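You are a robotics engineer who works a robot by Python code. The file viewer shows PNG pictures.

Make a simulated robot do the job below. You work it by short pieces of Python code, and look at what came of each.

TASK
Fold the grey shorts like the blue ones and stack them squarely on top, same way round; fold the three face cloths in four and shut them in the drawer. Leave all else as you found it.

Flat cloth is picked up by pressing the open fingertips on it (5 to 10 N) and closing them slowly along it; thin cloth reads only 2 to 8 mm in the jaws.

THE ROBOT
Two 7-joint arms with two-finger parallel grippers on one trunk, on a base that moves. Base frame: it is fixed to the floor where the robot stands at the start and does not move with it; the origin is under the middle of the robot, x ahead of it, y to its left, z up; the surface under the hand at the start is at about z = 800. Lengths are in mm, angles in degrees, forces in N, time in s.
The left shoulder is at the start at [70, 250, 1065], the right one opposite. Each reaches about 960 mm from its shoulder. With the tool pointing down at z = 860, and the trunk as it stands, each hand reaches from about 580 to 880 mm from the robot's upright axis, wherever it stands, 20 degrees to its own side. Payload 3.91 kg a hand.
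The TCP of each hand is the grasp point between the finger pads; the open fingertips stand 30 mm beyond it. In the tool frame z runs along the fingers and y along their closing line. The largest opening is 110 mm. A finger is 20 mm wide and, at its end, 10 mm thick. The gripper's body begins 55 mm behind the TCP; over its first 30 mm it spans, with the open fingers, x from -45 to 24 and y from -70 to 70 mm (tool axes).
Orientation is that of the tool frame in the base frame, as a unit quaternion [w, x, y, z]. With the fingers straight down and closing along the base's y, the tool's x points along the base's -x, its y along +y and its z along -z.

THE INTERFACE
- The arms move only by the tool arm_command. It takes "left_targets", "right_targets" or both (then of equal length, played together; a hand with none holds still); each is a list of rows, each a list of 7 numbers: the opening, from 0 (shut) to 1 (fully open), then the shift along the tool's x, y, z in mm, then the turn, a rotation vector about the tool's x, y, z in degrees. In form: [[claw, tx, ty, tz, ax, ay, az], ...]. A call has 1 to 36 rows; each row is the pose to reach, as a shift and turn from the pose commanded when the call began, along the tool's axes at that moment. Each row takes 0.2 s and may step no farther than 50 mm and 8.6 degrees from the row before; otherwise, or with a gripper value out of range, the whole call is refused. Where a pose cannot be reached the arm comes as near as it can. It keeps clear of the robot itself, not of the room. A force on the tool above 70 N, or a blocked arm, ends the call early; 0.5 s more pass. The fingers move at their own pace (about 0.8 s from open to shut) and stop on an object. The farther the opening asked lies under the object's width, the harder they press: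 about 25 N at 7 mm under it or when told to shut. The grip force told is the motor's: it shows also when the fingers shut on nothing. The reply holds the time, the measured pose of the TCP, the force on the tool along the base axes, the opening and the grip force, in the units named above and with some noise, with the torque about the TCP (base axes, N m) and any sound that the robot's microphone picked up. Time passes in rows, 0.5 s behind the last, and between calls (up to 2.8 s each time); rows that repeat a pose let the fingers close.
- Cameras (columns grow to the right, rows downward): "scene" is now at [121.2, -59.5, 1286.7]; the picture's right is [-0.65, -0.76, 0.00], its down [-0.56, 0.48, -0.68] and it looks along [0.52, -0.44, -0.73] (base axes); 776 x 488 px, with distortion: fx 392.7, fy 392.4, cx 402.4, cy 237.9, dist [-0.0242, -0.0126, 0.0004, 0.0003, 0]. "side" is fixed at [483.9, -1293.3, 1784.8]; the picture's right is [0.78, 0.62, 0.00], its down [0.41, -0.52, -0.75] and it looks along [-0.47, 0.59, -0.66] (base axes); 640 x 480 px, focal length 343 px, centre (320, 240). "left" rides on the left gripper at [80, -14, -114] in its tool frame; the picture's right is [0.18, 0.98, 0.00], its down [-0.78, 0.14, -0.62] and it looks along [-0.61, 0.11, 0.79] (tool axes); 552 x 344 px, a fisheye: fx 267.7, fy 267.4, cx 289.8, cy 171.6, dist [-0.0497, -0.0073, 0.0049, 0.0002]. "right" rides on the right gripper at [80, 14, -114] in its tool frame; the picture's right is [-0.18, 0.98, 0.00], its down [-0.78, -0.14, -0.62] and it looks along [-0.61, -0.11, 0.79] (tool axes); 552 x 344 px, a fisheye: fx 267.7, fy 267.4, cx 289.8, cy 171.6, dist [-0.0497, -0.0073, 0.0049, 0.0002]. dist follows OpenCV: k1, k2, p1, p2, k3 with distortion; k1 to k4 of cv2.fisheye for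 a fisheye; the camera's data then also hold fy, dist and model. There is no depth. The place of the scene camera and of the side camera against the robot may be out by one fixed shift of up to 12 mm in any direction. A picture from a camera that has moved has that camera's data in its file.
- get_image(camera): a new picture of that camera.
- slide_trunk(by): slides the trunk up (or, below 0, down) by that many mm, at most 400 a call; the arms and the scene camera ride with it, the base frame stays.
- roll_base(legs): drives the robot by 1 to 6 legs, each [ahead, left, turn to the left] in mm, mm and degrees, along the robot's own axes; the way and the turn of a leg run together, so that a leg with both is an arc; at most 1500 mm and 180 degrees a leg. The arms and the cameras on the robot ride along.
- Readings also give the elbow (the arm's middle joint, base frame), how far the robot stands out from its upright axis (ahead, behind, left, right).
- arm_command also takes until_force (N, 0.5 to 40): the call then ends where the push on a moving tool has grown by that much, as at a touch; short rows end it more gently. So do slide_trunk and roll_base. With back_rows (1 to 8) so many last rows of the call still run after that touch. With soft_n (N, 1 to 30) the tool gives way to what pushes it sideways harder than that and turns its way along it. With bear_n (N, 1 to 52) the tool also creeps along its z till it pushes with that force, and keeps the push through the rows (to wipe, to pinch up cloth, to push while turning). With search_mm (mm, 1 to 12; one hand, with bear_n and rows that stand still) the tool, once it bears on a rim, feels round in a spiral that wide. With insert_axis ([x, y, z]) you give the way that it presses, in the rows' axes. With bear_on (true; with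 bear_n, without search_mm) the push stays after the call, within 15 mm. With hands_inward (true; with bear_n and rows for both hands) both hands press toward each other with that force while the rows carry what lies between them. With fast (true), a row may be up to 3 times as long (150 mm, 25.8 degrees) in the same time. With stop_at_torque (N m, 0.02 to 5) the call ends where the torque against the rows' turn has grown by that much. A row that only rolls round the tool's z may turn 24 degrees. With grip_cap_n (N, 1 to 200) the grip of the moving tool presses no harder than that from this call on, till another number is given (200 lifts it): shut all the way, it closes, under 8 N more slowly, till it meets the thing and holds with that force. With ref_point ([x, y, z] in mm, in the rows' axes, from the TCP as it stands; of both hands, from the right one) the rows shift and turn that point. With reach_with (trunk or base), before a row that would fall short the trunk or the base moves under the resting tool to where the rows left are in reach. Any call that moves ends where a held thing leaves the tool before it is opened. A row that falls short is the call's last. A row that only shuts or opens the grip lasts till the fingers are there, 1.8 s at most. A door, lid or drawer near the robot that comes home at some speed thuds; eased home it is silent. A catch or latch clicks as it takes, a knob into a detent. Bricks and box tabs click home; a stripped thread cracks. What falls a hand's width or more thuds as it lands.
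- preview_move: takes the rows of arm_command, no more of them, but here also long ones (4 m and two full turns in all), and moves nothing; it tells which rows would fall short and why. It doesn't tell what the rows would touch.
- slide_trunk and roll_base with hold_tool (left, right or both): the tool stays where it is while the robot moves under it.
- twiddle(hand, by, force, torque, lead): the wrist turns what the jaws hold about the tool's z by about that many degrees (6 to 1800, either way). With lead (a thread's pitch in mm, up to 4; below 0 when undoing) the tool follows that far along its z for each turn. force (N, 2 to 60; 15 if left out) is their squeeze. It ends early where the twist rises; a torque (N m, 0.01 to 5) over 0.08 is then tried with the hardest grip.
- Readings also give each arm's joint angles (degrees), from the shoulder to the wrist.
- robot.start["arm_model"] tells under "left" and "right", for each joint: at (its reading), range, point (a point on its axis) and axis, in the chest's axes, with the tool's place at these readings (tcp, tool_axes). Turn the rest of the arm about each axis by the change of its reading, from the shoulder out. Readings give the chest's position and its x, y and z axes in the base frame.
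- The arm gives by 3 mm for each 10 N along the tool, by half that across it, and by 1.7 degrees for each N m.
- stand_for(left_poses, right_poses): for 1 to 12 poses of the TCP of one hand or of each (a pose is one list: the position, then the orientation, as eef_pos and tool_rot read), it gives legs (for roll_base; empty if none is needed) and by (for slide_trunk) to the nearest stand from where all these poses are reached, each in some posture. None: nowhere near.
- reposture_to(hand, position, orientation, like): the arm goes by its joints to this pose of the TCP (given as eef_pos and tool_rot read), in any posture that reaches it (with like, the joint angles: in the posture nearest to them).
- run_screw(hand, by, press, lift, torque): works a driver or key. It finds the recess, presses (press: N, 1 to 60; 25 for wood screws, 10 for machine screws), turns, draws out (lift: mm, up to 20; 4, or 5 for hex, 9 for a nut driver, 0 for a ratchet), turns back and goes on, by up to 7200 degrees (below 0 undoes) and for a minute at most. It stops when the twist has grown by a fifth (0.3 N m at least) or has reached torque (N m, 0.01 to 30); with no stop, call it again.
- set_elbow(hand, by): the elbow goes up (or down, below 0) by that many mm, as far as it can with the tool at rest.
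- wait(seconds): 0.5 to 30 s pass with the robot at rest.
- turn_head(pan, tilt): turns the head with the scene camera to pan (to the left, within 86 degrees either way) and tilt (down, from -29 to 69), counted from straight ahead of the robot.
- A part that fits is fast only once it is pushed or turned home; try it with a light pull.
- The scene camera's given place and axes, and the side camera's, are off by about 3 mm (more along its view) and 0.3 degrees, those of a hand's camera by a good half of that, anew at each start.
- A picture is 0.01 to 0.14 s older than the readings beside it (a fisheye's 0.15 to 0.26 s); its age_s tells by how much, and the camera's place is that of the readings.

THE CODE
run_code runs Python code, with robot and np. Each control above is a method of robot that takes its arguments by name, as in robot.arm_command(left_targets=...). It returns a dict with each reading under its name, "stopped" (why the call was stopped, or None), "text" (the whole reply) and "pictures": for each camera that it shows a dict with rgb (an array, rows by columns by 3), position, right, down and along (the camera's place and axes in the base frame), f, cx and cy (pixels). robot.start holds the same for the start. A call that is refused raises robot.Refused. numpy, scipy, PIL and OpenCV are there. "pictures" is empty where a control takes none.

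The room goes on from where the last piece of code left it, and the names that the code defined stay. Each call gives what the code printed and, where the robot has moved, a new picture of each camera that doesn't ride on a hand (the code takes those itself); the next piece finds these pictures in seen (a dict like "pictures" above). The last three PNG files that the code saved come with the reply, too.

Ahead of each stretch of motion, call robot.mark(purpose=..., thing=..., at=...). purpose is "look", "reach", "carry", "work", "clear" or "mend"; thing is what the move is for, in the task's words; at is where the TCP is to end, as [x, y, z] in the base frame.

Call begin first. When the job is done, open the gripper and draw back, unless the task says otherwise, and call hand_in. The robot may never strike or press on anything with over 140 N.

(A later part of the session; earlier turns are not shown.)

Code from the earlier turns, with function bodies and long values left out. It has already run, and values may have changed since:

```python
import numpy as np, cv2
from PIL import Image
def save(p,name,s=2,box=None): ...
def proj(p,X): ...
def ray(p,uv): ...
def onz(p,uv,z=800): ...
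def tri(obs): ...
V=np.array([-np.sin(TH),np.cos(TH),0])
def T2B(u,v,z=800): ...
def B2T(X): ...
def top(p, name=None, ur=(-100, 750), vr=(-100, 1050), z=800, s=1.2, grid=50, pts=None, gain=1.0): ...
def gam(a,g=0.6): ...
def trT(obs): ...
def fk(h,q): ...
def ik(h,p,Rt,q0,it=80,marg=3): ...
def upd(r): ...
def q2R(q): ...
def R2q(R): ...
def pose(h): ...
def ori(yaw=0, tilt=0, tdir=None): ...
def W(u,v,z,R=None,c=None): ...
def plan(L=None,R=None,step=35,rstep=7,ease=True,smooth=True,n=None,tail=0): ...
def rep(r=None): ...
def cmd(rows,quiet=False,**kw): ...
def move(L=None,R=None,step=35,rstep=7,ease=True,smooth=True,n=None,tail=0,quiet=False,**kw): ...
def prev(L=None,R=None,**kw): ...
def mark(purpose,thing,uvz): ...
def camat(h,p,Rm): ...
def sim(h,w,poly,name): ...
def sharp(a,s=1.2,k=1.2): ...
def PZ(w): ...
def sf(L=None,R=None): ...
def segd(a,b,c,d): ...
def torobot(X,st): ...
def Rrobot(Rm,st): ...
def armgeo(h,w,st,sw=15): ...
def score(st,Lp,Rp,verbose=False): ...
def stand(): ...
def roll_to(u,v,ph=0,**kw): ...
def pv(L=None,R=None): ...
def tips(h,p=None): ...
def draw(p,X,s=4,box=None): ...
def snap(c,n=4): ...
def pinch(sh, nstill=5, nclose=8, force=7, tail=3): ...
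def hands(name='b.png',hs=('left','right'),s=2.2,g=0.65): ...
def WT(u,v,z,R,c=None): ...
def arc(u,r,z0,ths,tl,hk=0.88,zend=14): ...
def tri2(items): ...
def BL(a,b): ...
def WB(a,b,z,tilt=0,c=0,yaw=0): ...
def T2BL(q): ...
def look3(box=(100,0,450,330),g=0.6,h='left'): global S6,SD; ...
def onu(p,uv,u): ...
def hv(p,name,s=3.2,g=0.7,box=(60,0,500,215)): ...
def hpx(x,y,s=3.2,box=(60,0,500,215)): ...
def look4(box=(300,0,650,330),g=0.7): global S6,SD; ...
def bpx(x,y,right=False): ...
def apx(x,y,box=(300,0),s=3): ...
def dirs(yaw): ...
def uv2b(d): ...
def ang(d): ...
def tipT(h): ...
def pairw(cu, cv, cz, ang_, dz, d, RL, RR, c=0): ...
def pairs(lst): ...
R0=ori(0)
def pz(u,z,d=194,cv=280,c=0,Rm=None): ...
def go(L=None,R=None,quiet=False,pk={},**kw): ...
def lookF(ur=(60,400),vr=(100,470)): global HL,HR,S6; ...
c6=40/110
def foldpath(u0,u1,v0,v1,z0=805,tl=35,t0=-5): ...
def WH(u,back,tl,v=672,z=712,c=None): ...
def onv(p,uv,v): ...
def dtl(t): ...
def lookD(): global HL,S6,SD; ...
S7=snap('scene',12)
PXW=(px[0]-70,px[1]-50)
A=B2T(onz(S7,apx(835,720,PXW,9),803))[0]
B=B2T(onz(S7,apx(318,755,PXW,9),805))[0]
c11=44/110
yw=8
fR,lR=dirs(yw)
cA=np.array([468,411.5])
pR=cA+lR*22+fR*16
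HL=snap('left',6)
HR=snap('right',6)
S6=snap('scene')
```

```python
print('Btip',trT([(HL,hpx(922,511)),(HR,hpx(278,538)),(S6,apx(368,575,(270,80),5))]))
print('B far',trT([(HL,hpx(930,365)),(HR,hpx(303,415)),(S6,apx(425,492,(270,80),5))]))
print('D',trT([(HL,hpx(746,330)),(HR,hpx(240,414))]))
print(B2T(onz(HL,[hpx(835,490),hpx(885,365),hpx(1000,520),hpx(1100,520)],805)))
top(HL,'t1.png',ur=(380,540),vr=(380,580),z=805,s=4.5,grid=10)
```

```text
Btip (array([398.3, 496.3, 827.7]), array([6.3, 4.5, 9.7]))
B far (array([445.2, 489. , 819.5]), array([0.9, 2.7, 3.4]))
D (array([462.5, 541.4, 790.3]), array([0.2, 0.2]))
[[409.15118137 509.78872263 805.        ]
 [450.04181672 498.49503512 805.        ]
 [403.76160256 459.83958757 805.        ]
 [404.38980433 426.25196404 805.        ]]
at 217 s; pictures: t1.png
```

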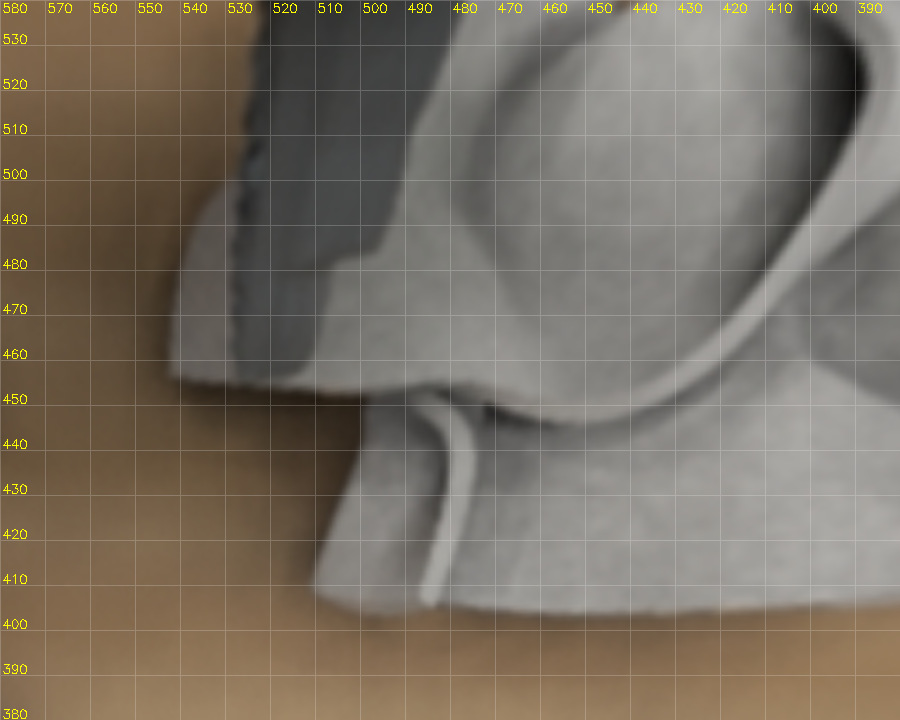

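```python
print('alt',trT([(HL,hpx(835,490)),(HR,hpx(272,533)),(S6,apx(366,575,(270,80),5))]))
print('R+S',trT([(HR,hpx(278,538)),(S6,apx(368,575,(270,80),5))]))
print('L+R',trT([(HL,hpx(922,511)),(HR,hpx(283,538))]),trT([(HL,hpx(835,490)),(HR,hpx(272,533))]))
HL=snap('left',16);HR=snap('right',16);S6=snap('scene',16)
def crop(p,c,w,h,s,flip=False,g=1.0,k=1.3):
    x,y=int(c[0]),int(c[1]);im=gam(sharp(p['rgb'],1.2,1.0),g)[max(0,y-h):y+h,max(0,x-w):x+w]
    im=np.clip(im.astype(float)*k,0,255).astype(np.uint8)
    if flip: im=im[::-1,::-1]
    return cv2.resize(im,(2*w*s,2*h*s),interpolation=cv2.INTER_CUBIC)
Image.fromarray(np.hstack([crop(HL,hpx(900,440),35,35,8,True),crop(HR,hpx(310,470),35,35,8,True),crop(S6,apx(410,545,(270,80),5),20,20,14)])).save('a.png')
```

```text
alt (array([407.9, 510.2, 810.1]), array([0.3, 2.1, 2.1]))
R+S (array([406.4, 508.1, 810.9]), array([3.2, 3.2]))
L+R (array([399.5, 489.7, 826.8]), array([0., 0.])) (array([407.6, 510.2, 807.7]), array([0.7, 0.7]))
at 217 s; pictures: a.png
```

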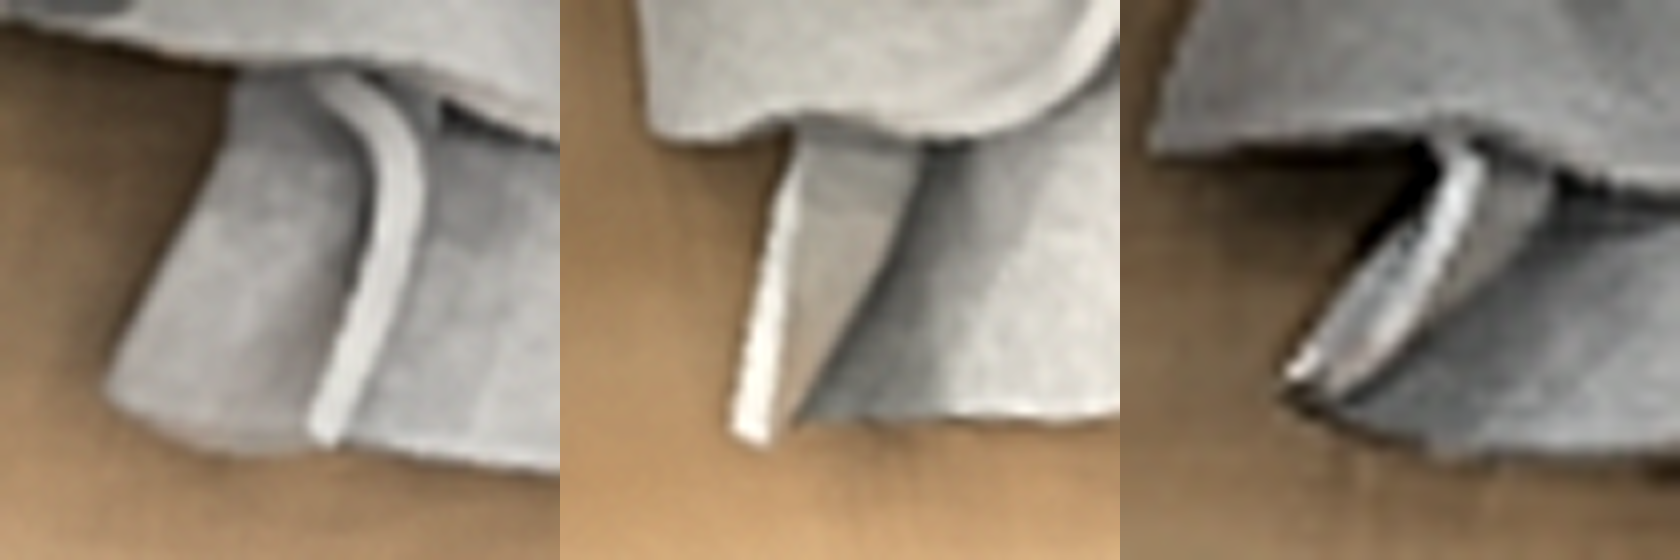

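```python
mark('reach','white face cloth',(420,502,833))
c12=34/110
go([W(420,503,885,ori(-5),c12),W(420,502,838)],None,step=16,quiet=True)
pinch({'left':-12*V},nstill=5,nclose=7)
hands(g=0.9)
```

```text
t=222.0 stopped=None
 left uvz [420.7 491.  832.9] w 4.4 gf 24.7 F(uvz) [-0.3  1.6  6.9] q [ 58  29 -71  86  62 -90  48]
 right uvz [422.8 336.5 920.8] w 2.3 gf 25.7 F(uvz) [ 0.2  0.1 -0.1] q [  81   22  -94   86  -91   68 -117] 
 left joints allow a turn about the tool's z of: [220.0, -170.0]
at 222 s; pictures: scene, side, b.png
```

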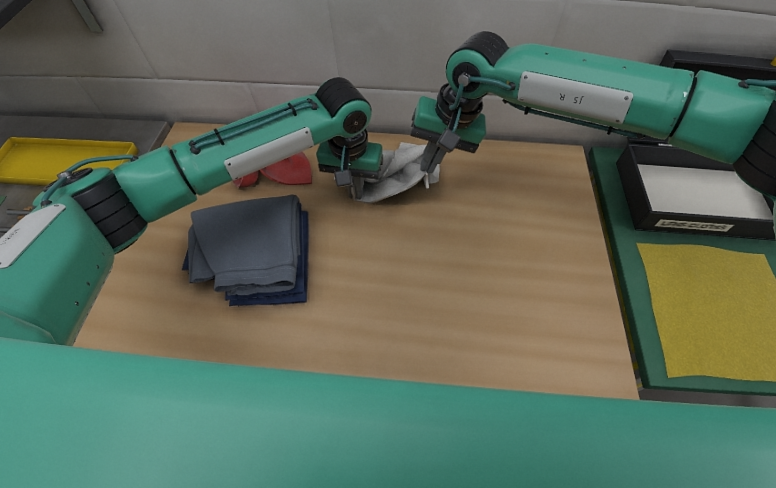

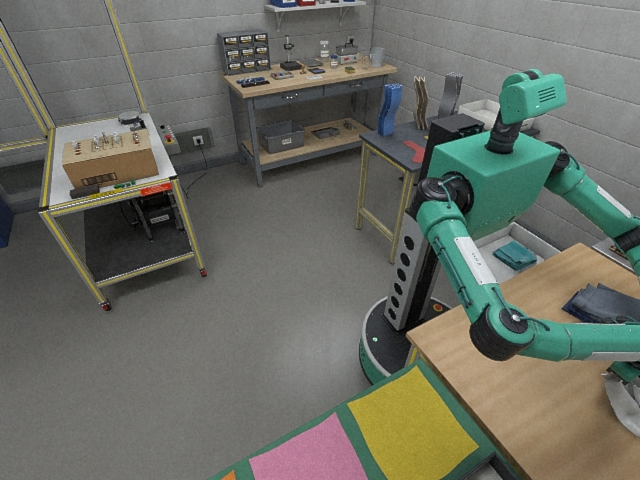

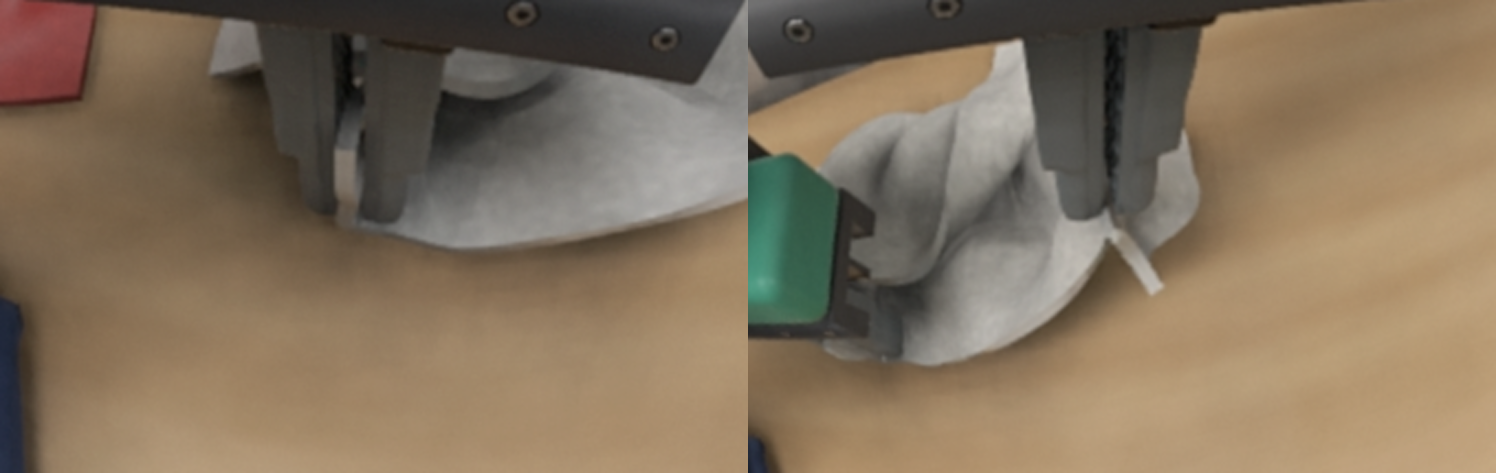

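```python
mark('mend','white face cloth',(412,292,850))
c13=48/110
go(None,[WT(412,312,845,ori(-3,8,90),0),WT(408,303,816,ori(-3),0),WT(408,294,818,ori(-3),c13),WT(412,290,838,ori(-3),c13)],step=16,tail=1)
HR=snap('right',6);top(HR,'t1.png',ur=(350,500),vr=(220,400),z=803,s=4.5,grid=10);hands(g=0.9)
```

```text
t=224.7 stopped=None
 left uvz [420.8 490.8 832.8] w 4.4 gf 25.0 F(uvz) [-1.   0.8  7.8] q [ 58  29 -71  86  62 -90  48]
 right uvz [412.6 289.9 867.7] w 47.7 gf 0.1 F(uvz) [0. 0. 0.] q [  81   21 -101   85  -98   75 -111] 
 right joints allow a turn about the tool's z of: [290.0, -60.0]
at 225 s; pictures: scene, side, t1.png, b.png
```

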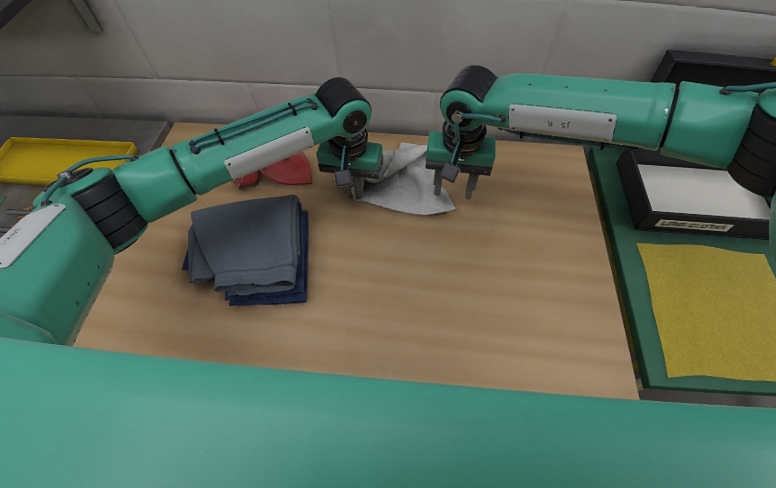

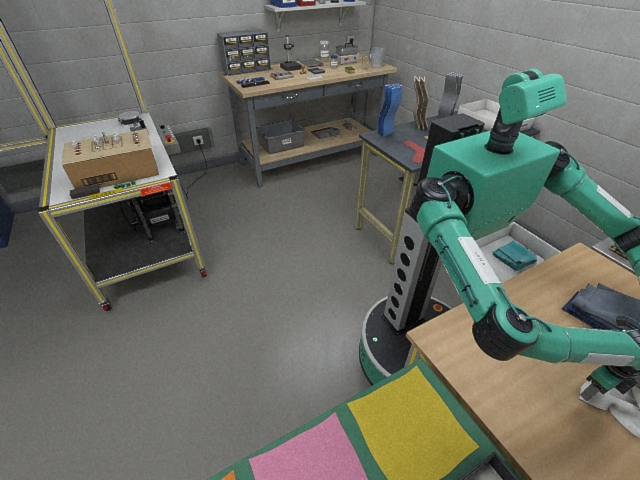

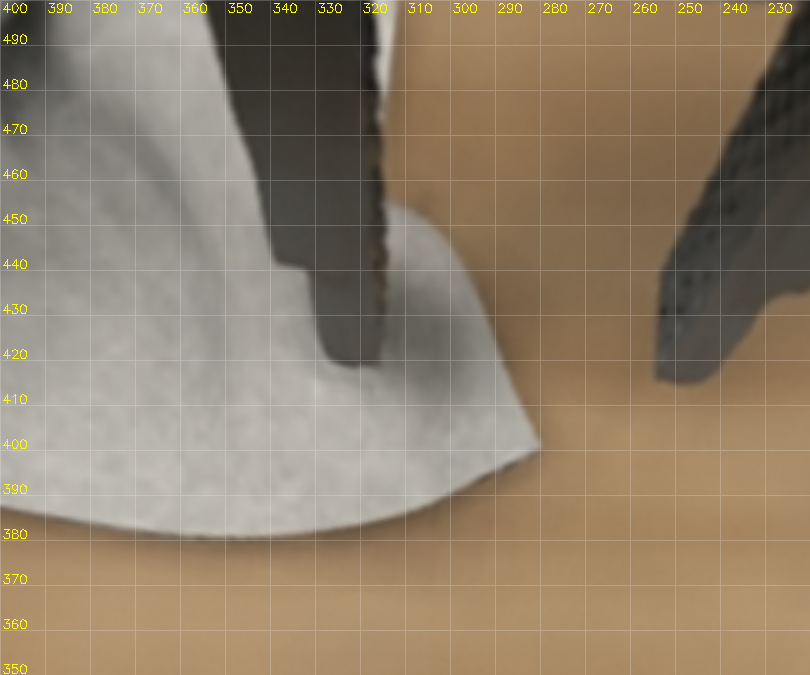

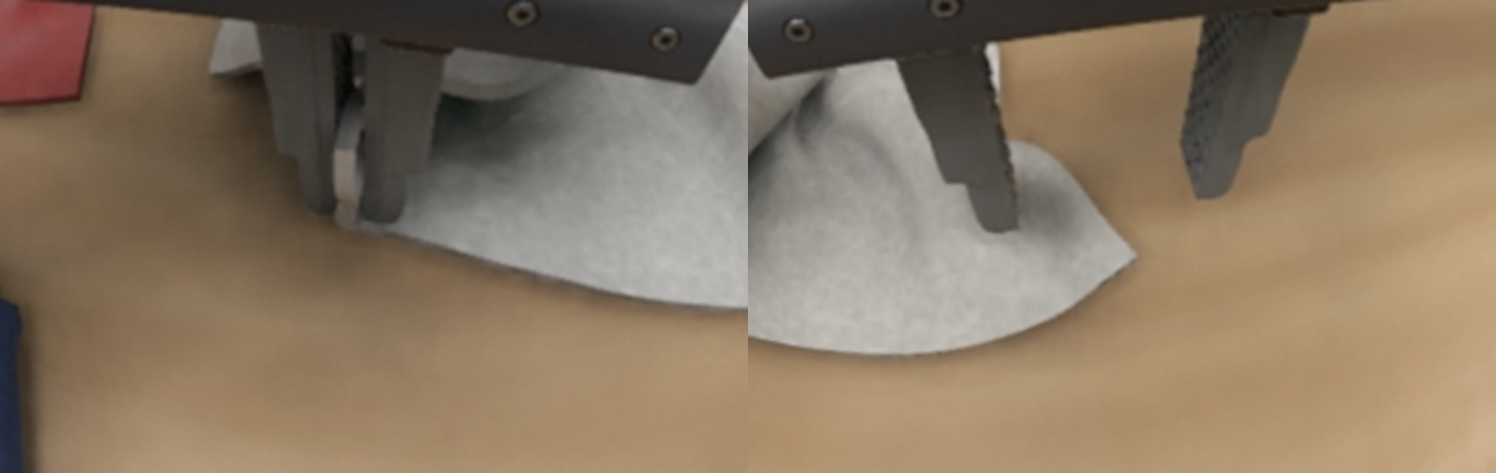

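```python
yw=20;fR,lR=dirs(yw);cA=np.array([400,280.5]);pR=cA+lR*21+fR*17
Rr=ori(yw,4,yw+90)
go(None,[WT(*pR,825,Rr,c13),WT(*pR,806,Rr,c13)],step=14,quiet=True)
pinch({'right':uv2b(lR*19)},nstill=5,nclose=8)
hands(g=0.9)
```

```text
t=229.9 stopped=None
 left uvz [420.8 490.8 832.9] w 4.4 gf 25.7 F(uvz) [-0.7  1.   7.2] q [ 58  29 -71  86  62 -90  48]
 right uvz [403.4 323.2 828.6] w 7.1 gf 5.4 F(uvz) [ 1.  -1.6  6.3] q [  77   17 -102   82  -98   70 -134] 
 right joints allow a turn about the tool's z of: [310.0, -30.0]
at 230 s; pictures: scene, side, b.png
```

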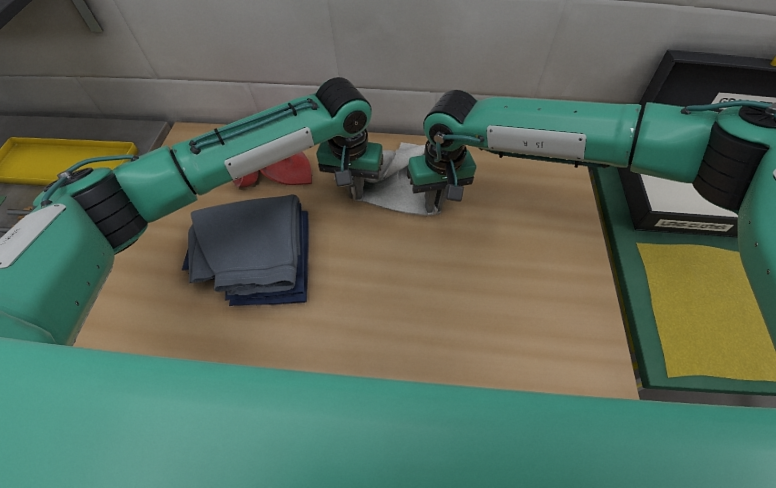

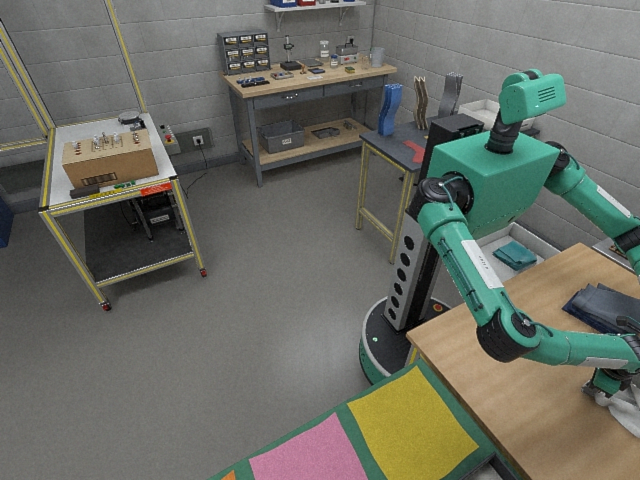

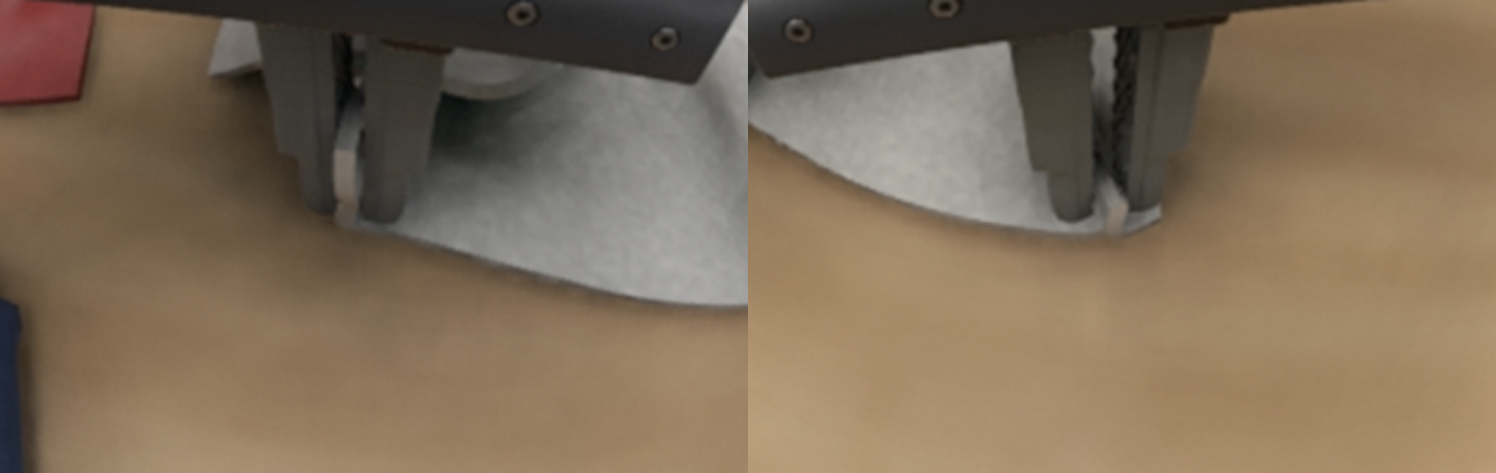

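```python
mark('work','white face cloth',(260,390,1135))
Lw,Rw=pairs([(410,402,850,-4,0,174,ori(-3),ori(12)),(395,370,980,0,0,180,R0,ori(3)),(330,325,1095,0,0,184,R0,R0),(255,300,1105,0,0,186,R0,R0)])
go(Lw,Rw,step=26,tail=2)
look4((280,0,650,330),0.9)
```

```text
t=234.1 stopped=None
 left uvz [ 254.1  389.3 1132.8] w 4.2 gf 25.3 F(uvz) [-0.4 -4.4  0.6] q [  94   26  -78  116   99 -101   91]
 right uvz [ 256.   205.2 1132.5] w 6.7 gf 4.7 F(uvz) [ 0.2  4.2 -0.1] q [102  42 -87 122 -76  94 -99] 
 left joints allow a turn about the tool's z of: [260.0, -80.0] | right joints allow a turn about the tool's z of: [300.0, -70.0]
at 237 s; pictures: scene, side, a.png, c.png, b.png
```

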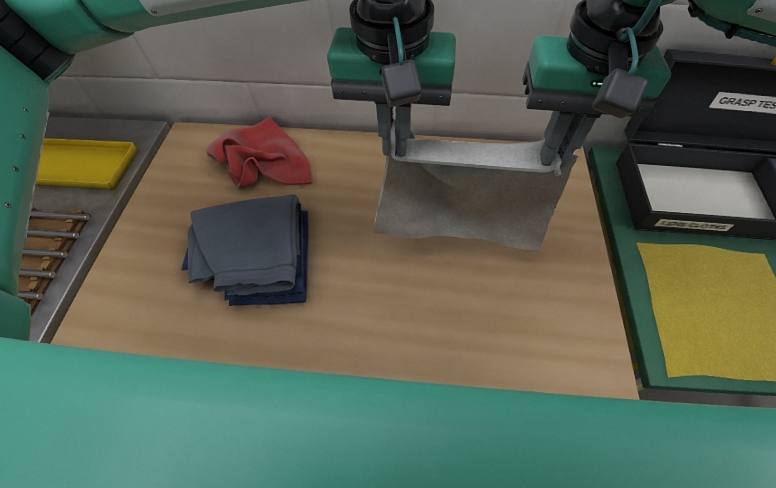

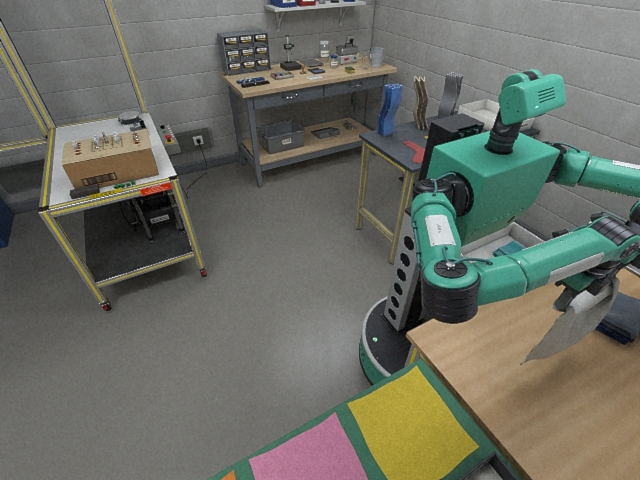

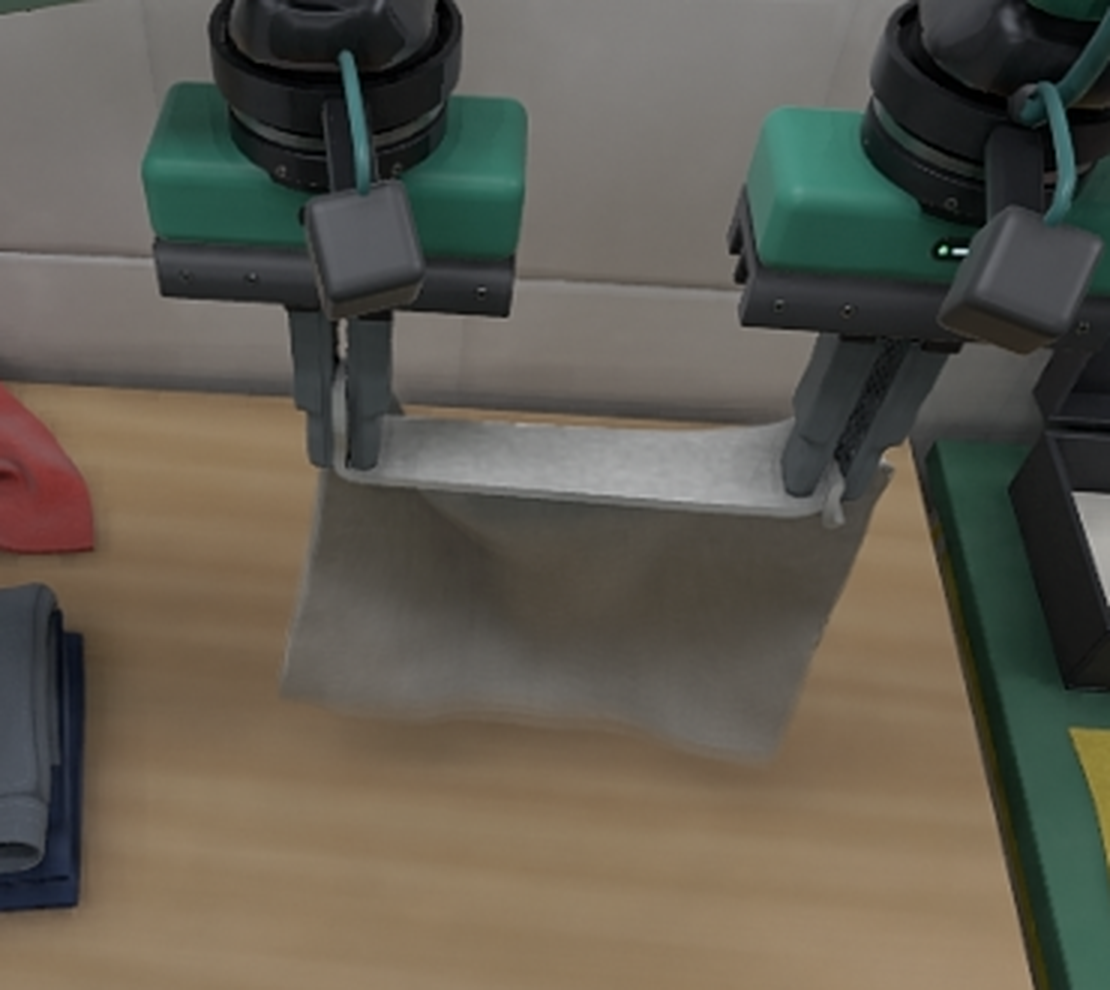

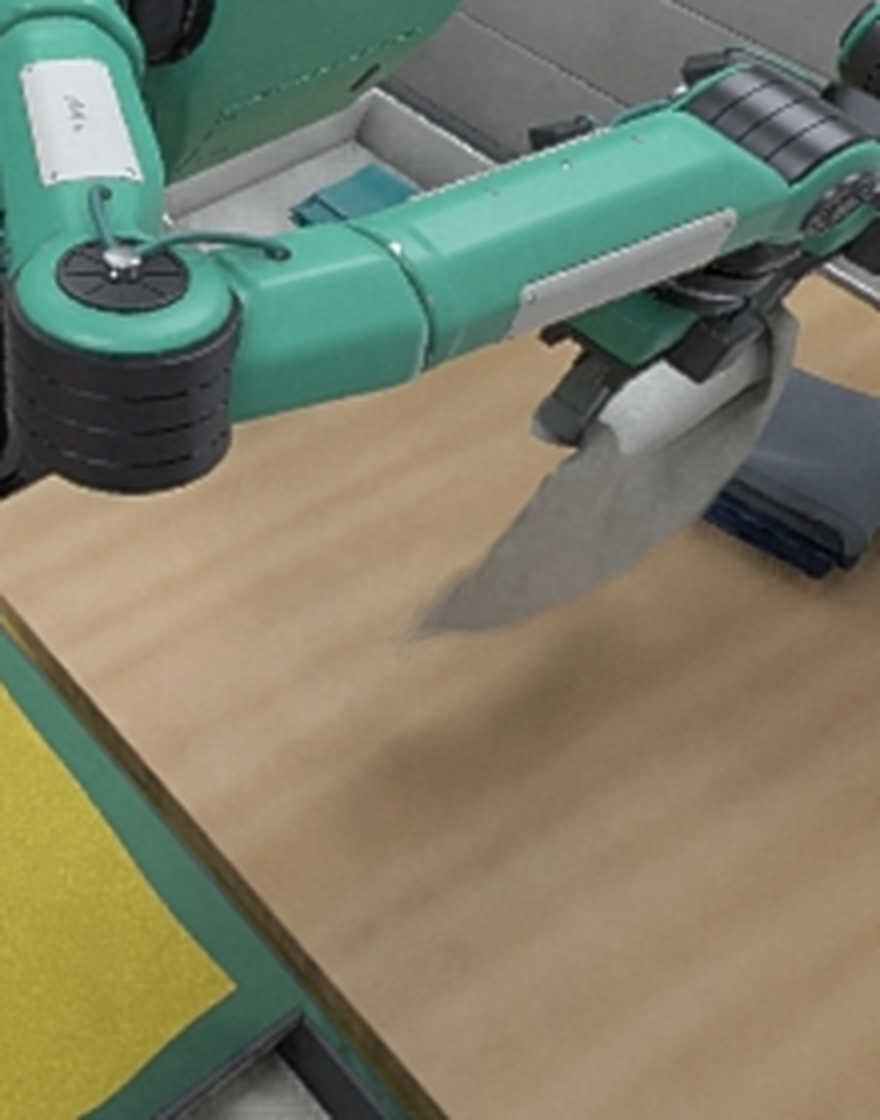

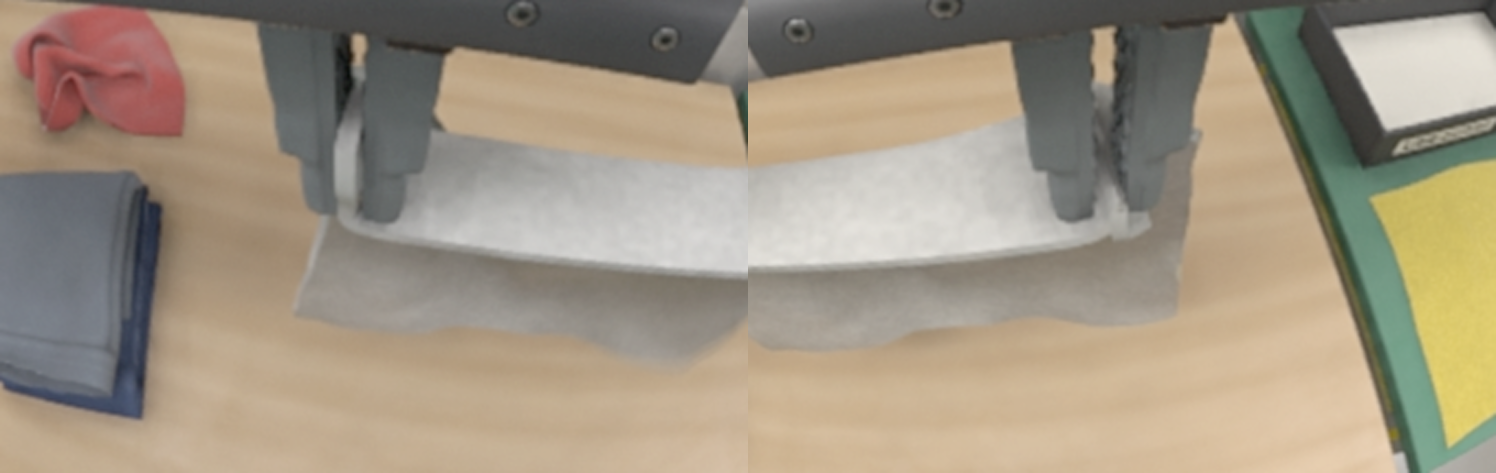

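```python
mark('work','white face cloth',(225,375,935))
roll_to(-475,325,0)
Lw,Rw=pairs([pz(-25,1055,179,280),pz(10,1015,179),pz(110,958,179),pz(225,900,179)])
for w in Rw: w[0][2]-=3
go(Lw,Rw,step=25,tail=1)
S6=snap('scene');top(S6,'t1.png',ur=(-20,400),vr=(80,480),z=804,s=2,grid=20,gain=1.2)
save(gam(snap('side')['rgb'],0.9),'c.png',5,(420,250,640,420));hands(g=0.9)
```

```text
t=239.3 stopped=None
 left uvz [ -24.4  368.5 1133.6] w 4.2 gf 25.2 F(uvz) [-0.7 -4.3  0.9] q [  94   26  -78  116   99 -101   91]
 right uvz [ -22.3  184.4 1133.6] w 6.7 gf 4.5 F(uvz) [-0.1  4.1 -0.1] q [102  42 -87 122 -76  94 -99] 
 
stand [-4.760e+02  3.274e+02 -2.000e-01  1.555e+02]
t=244.1 stopped=None
 left uvz [225.7 369.9 929.2] w 4.2 gf 24.7 F(uvz) [-0.5 -0.1  0.9] q [ 80  14 -88  67  81 -86  53]
 right uvz [226.2 190.7 926.5] w 6.5 gf 3.4 F(uvz) [ 0.1  0.1 -0.2] q [  85   24  -96   72  -92   80 -132] 
 left joints allow a turn about the tool's z of: [220.0, -120.0] | right joints allow a turn about the tool's z of: [300.0, -40.0]
at 244 s; pictures: scene, side, t1.png, c.png, b.png
```

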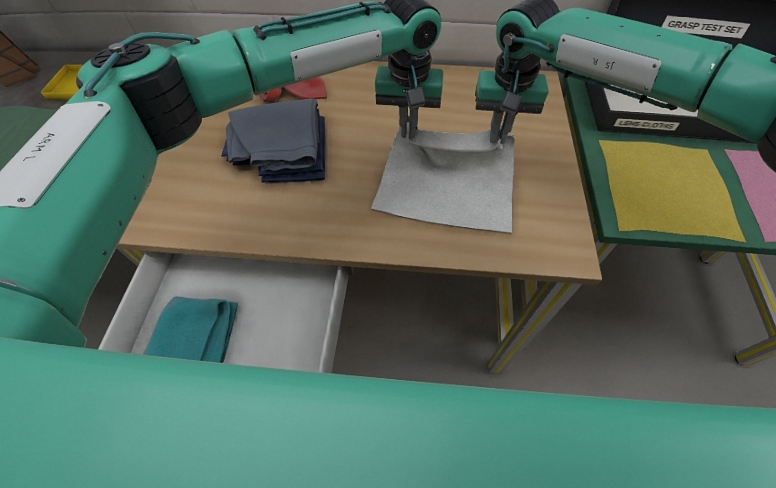

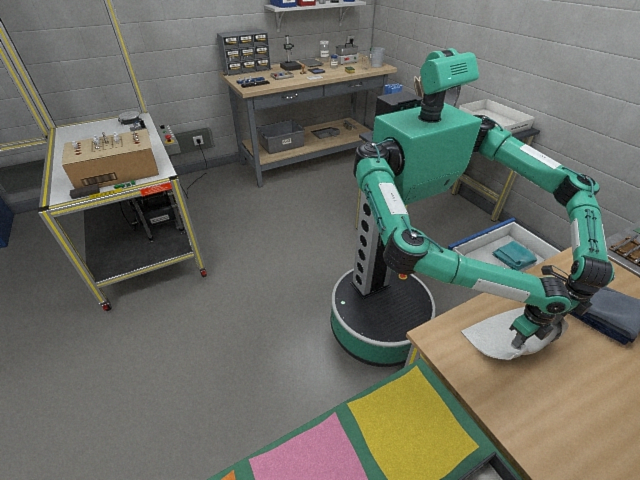

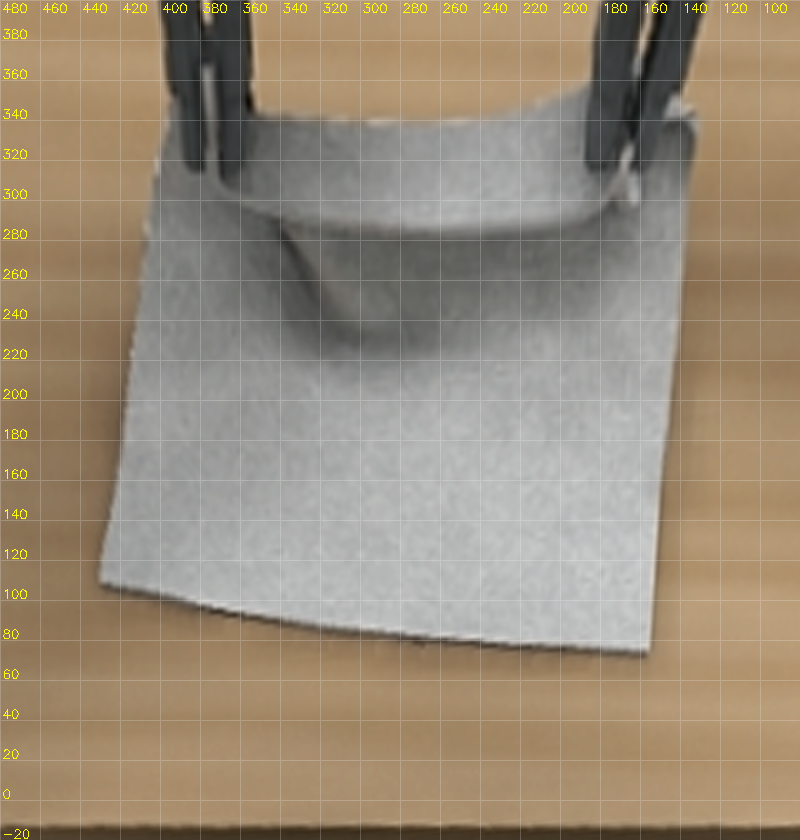

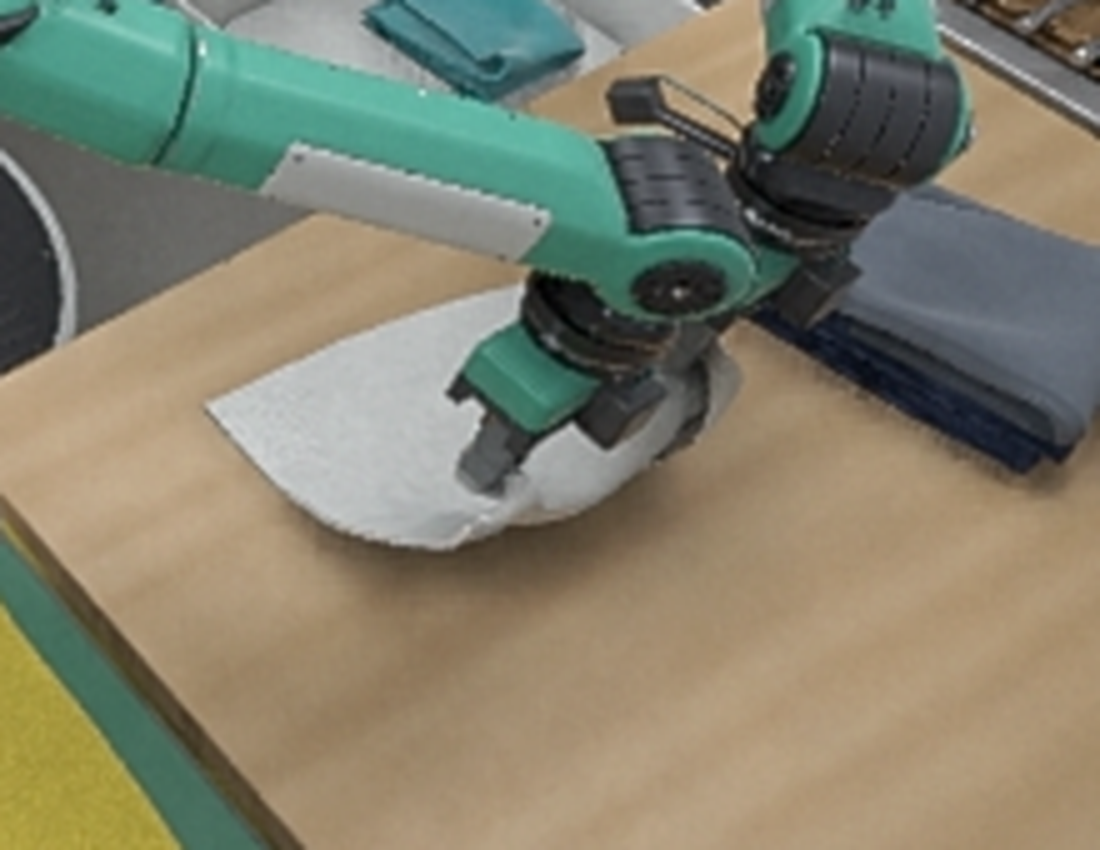

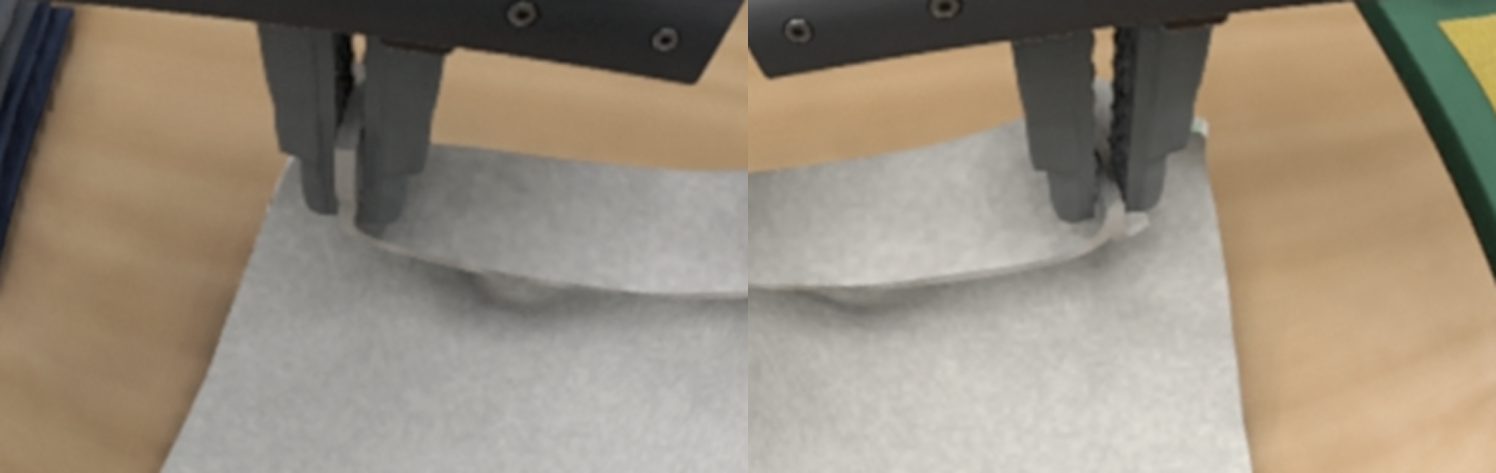

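```python
def pa(u,v,z,a,d): return (u,v,z,a,0,d,ori(a),ori(a),0)
Lw,Rw=pairs([pa(230,277,874,-3,180),pa(192,281,860,-6,180),pa(147,286,842,-7,180),pa(108,290,821,-7,181)])
for w in Rw: w[0][2]-=4
mark('work','white face cloth',(119,380,851))
go(Lw,Rw,step=18,tail=1)
S6=snap('scene');top(S6,'t1.png',ur=(20,320),vr=(100,470),z=806,s=2.2,grid=20,gain=1.2)
save(gam(snap('side')['rgb'],0.9),'c.png',5,(420,250,640,420));hands(g=0.9)
```

```text
t=247.3 stopped=None
 left uvz [119.2 380.6 851.5] w 4.2 gf 25.0 F(uvz) [-0.1 -0.1  0.8] q [ 74  22 -93  88  75 -80  60]
 right uvz [ 96.1 201.2 847. ] w 6.3 gf 3.6 F(uvz) [0.2 0.2 0. ] q [  78   32 -101   96 -103   74 -105] 
 left joints allow a turn about the tool's z of: [230.0, -140.0] | right joints allow a turn about the tool's z of: [300.0, -60.0]
at 247 s; pictures: scene, side, t1.png, c.png, b.png
```

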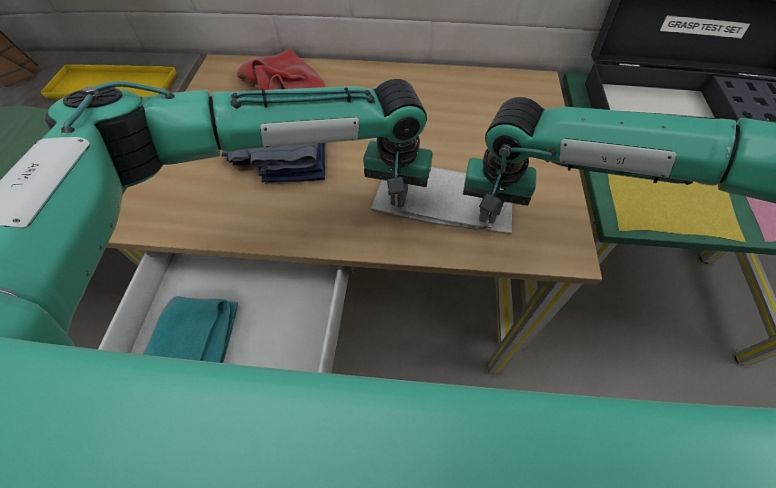

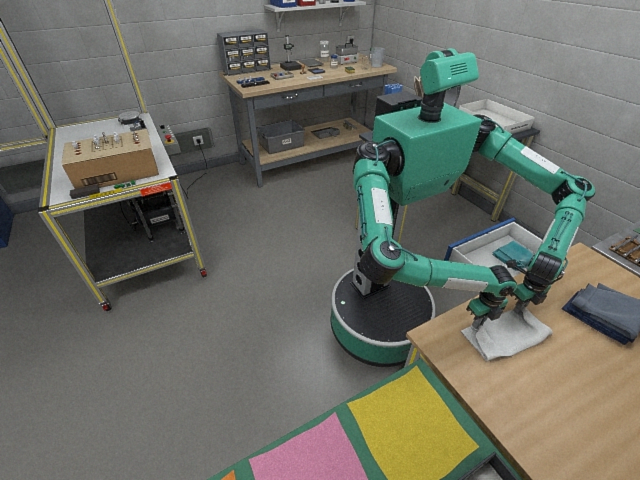

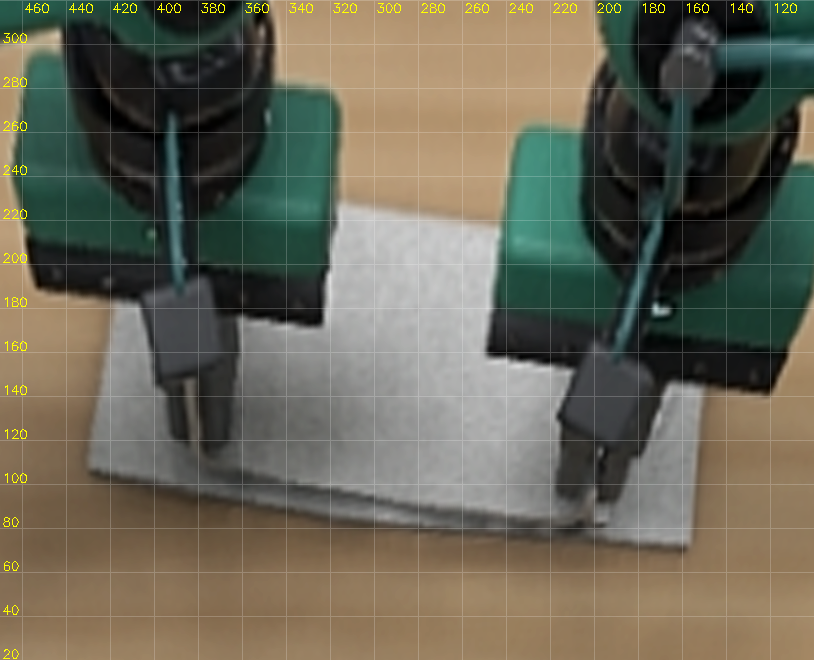

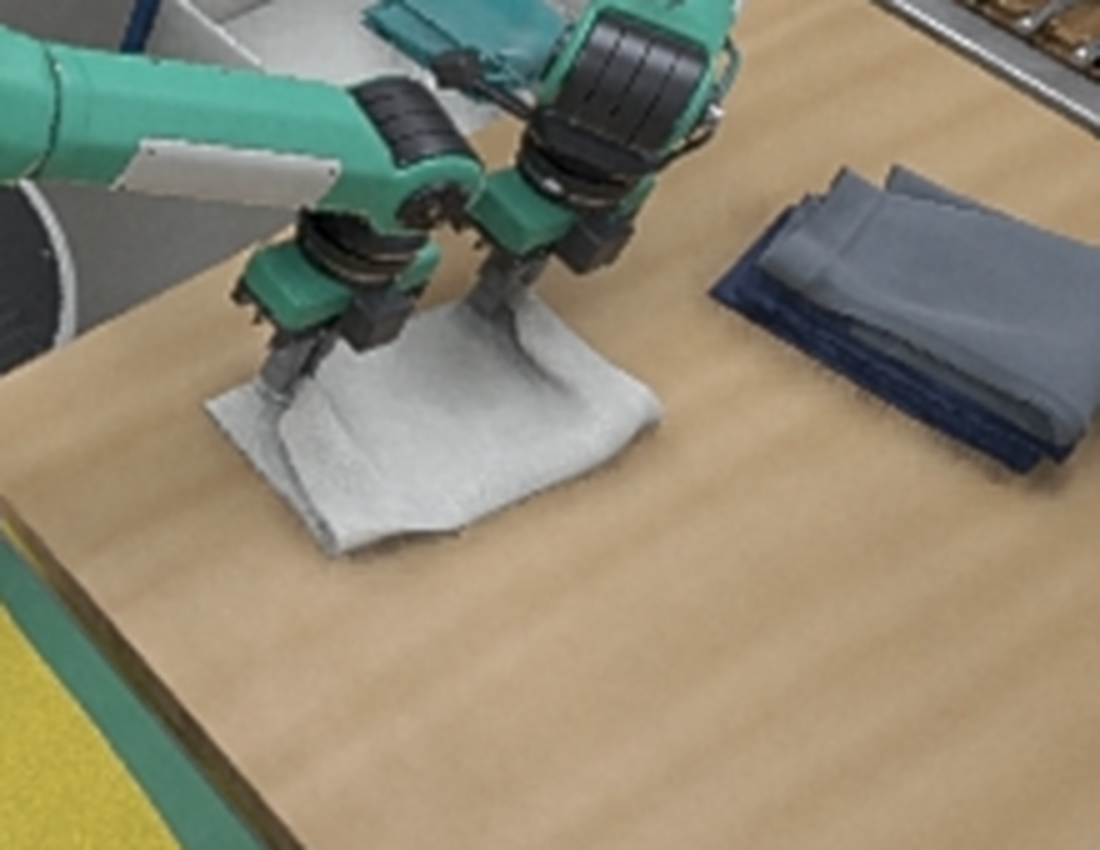

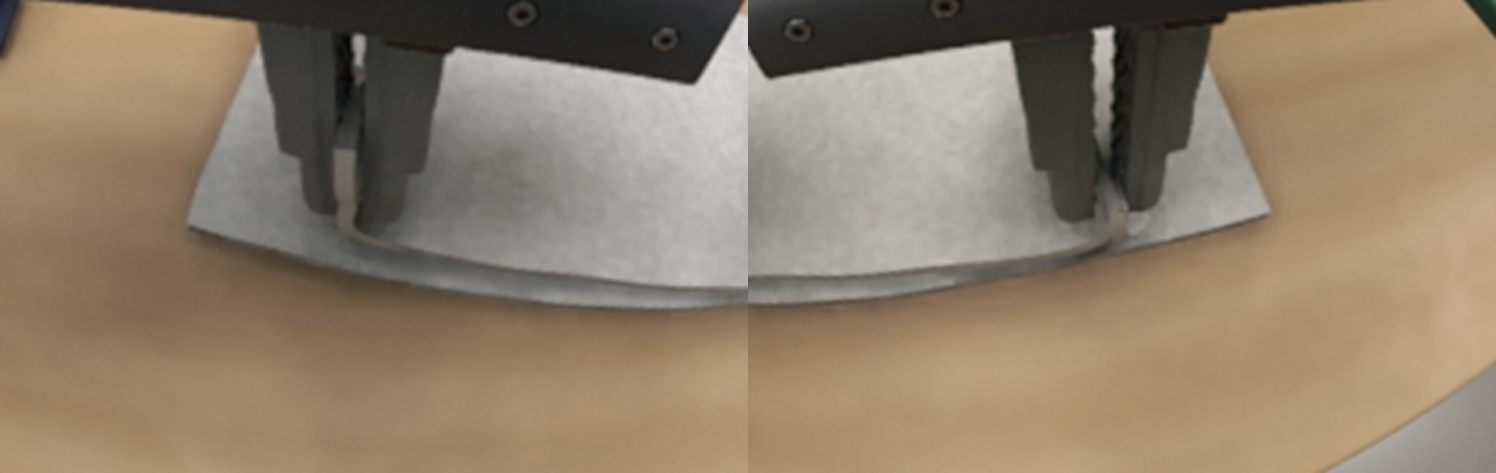

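```python
f7,l7=dirs(-7);R7=ori(-7);cL=np.array([118,380.5]);cR=np.array([96,201.])
mark('clear','white face cloth',(165,420,900))
Lw=[WT(*cL,818,R7,0.04),WT(*(cL+l7*18),818,R7,c6),WT(*(cL+l7*42),822,R7,c6),WT(*(cL+l7*50+f7*5),845,R7,c6),WT(160,415,872,R7,52/110)]
Rw=[WT(*cR,814,R7,0.06),WT(*(cR-l7*17),814,R7,c6),WT(*(cR-l7*36),818,R7,c6),WT(*(cR-l7*48+f7*5),842,R7,c6),WT(125,120,880,R7,c6)]
go(Lw,Rw,step=14)
S6=snap('scene');top(S6,'t1.png',ur=(20,320),vr=(100,470),z=808,s=2.2,grid=20,gain=1.2)
HL=snap('left');HR=snap('right');hv(HL,'a.png',2.5,0.9);hv(HR,'b.png',2.5,0.9)
```

```text
t=249.9 stopped=None
 left uvz [159.6 414.9 901.9] w 51.2 gf 0.0 F(uvz) [-0.1 -0.2  0.7] q [ 78  25 -91  85  79 -83  53]
 right uvz [125.7 119.4 909.7] w 39.9 gf 0.0 F(uvz) [-0.1  0.3  0.1] q [  84   41  -99   97  -96   78 -116] 
 left joints allow a turn about the tool's z of: [220.0, -120.0] | right joints allow a turn about the tool's z of: [290.0, -50.0]
at 250 s; pictures: scene, side, t1.png, a.png, b.png
```

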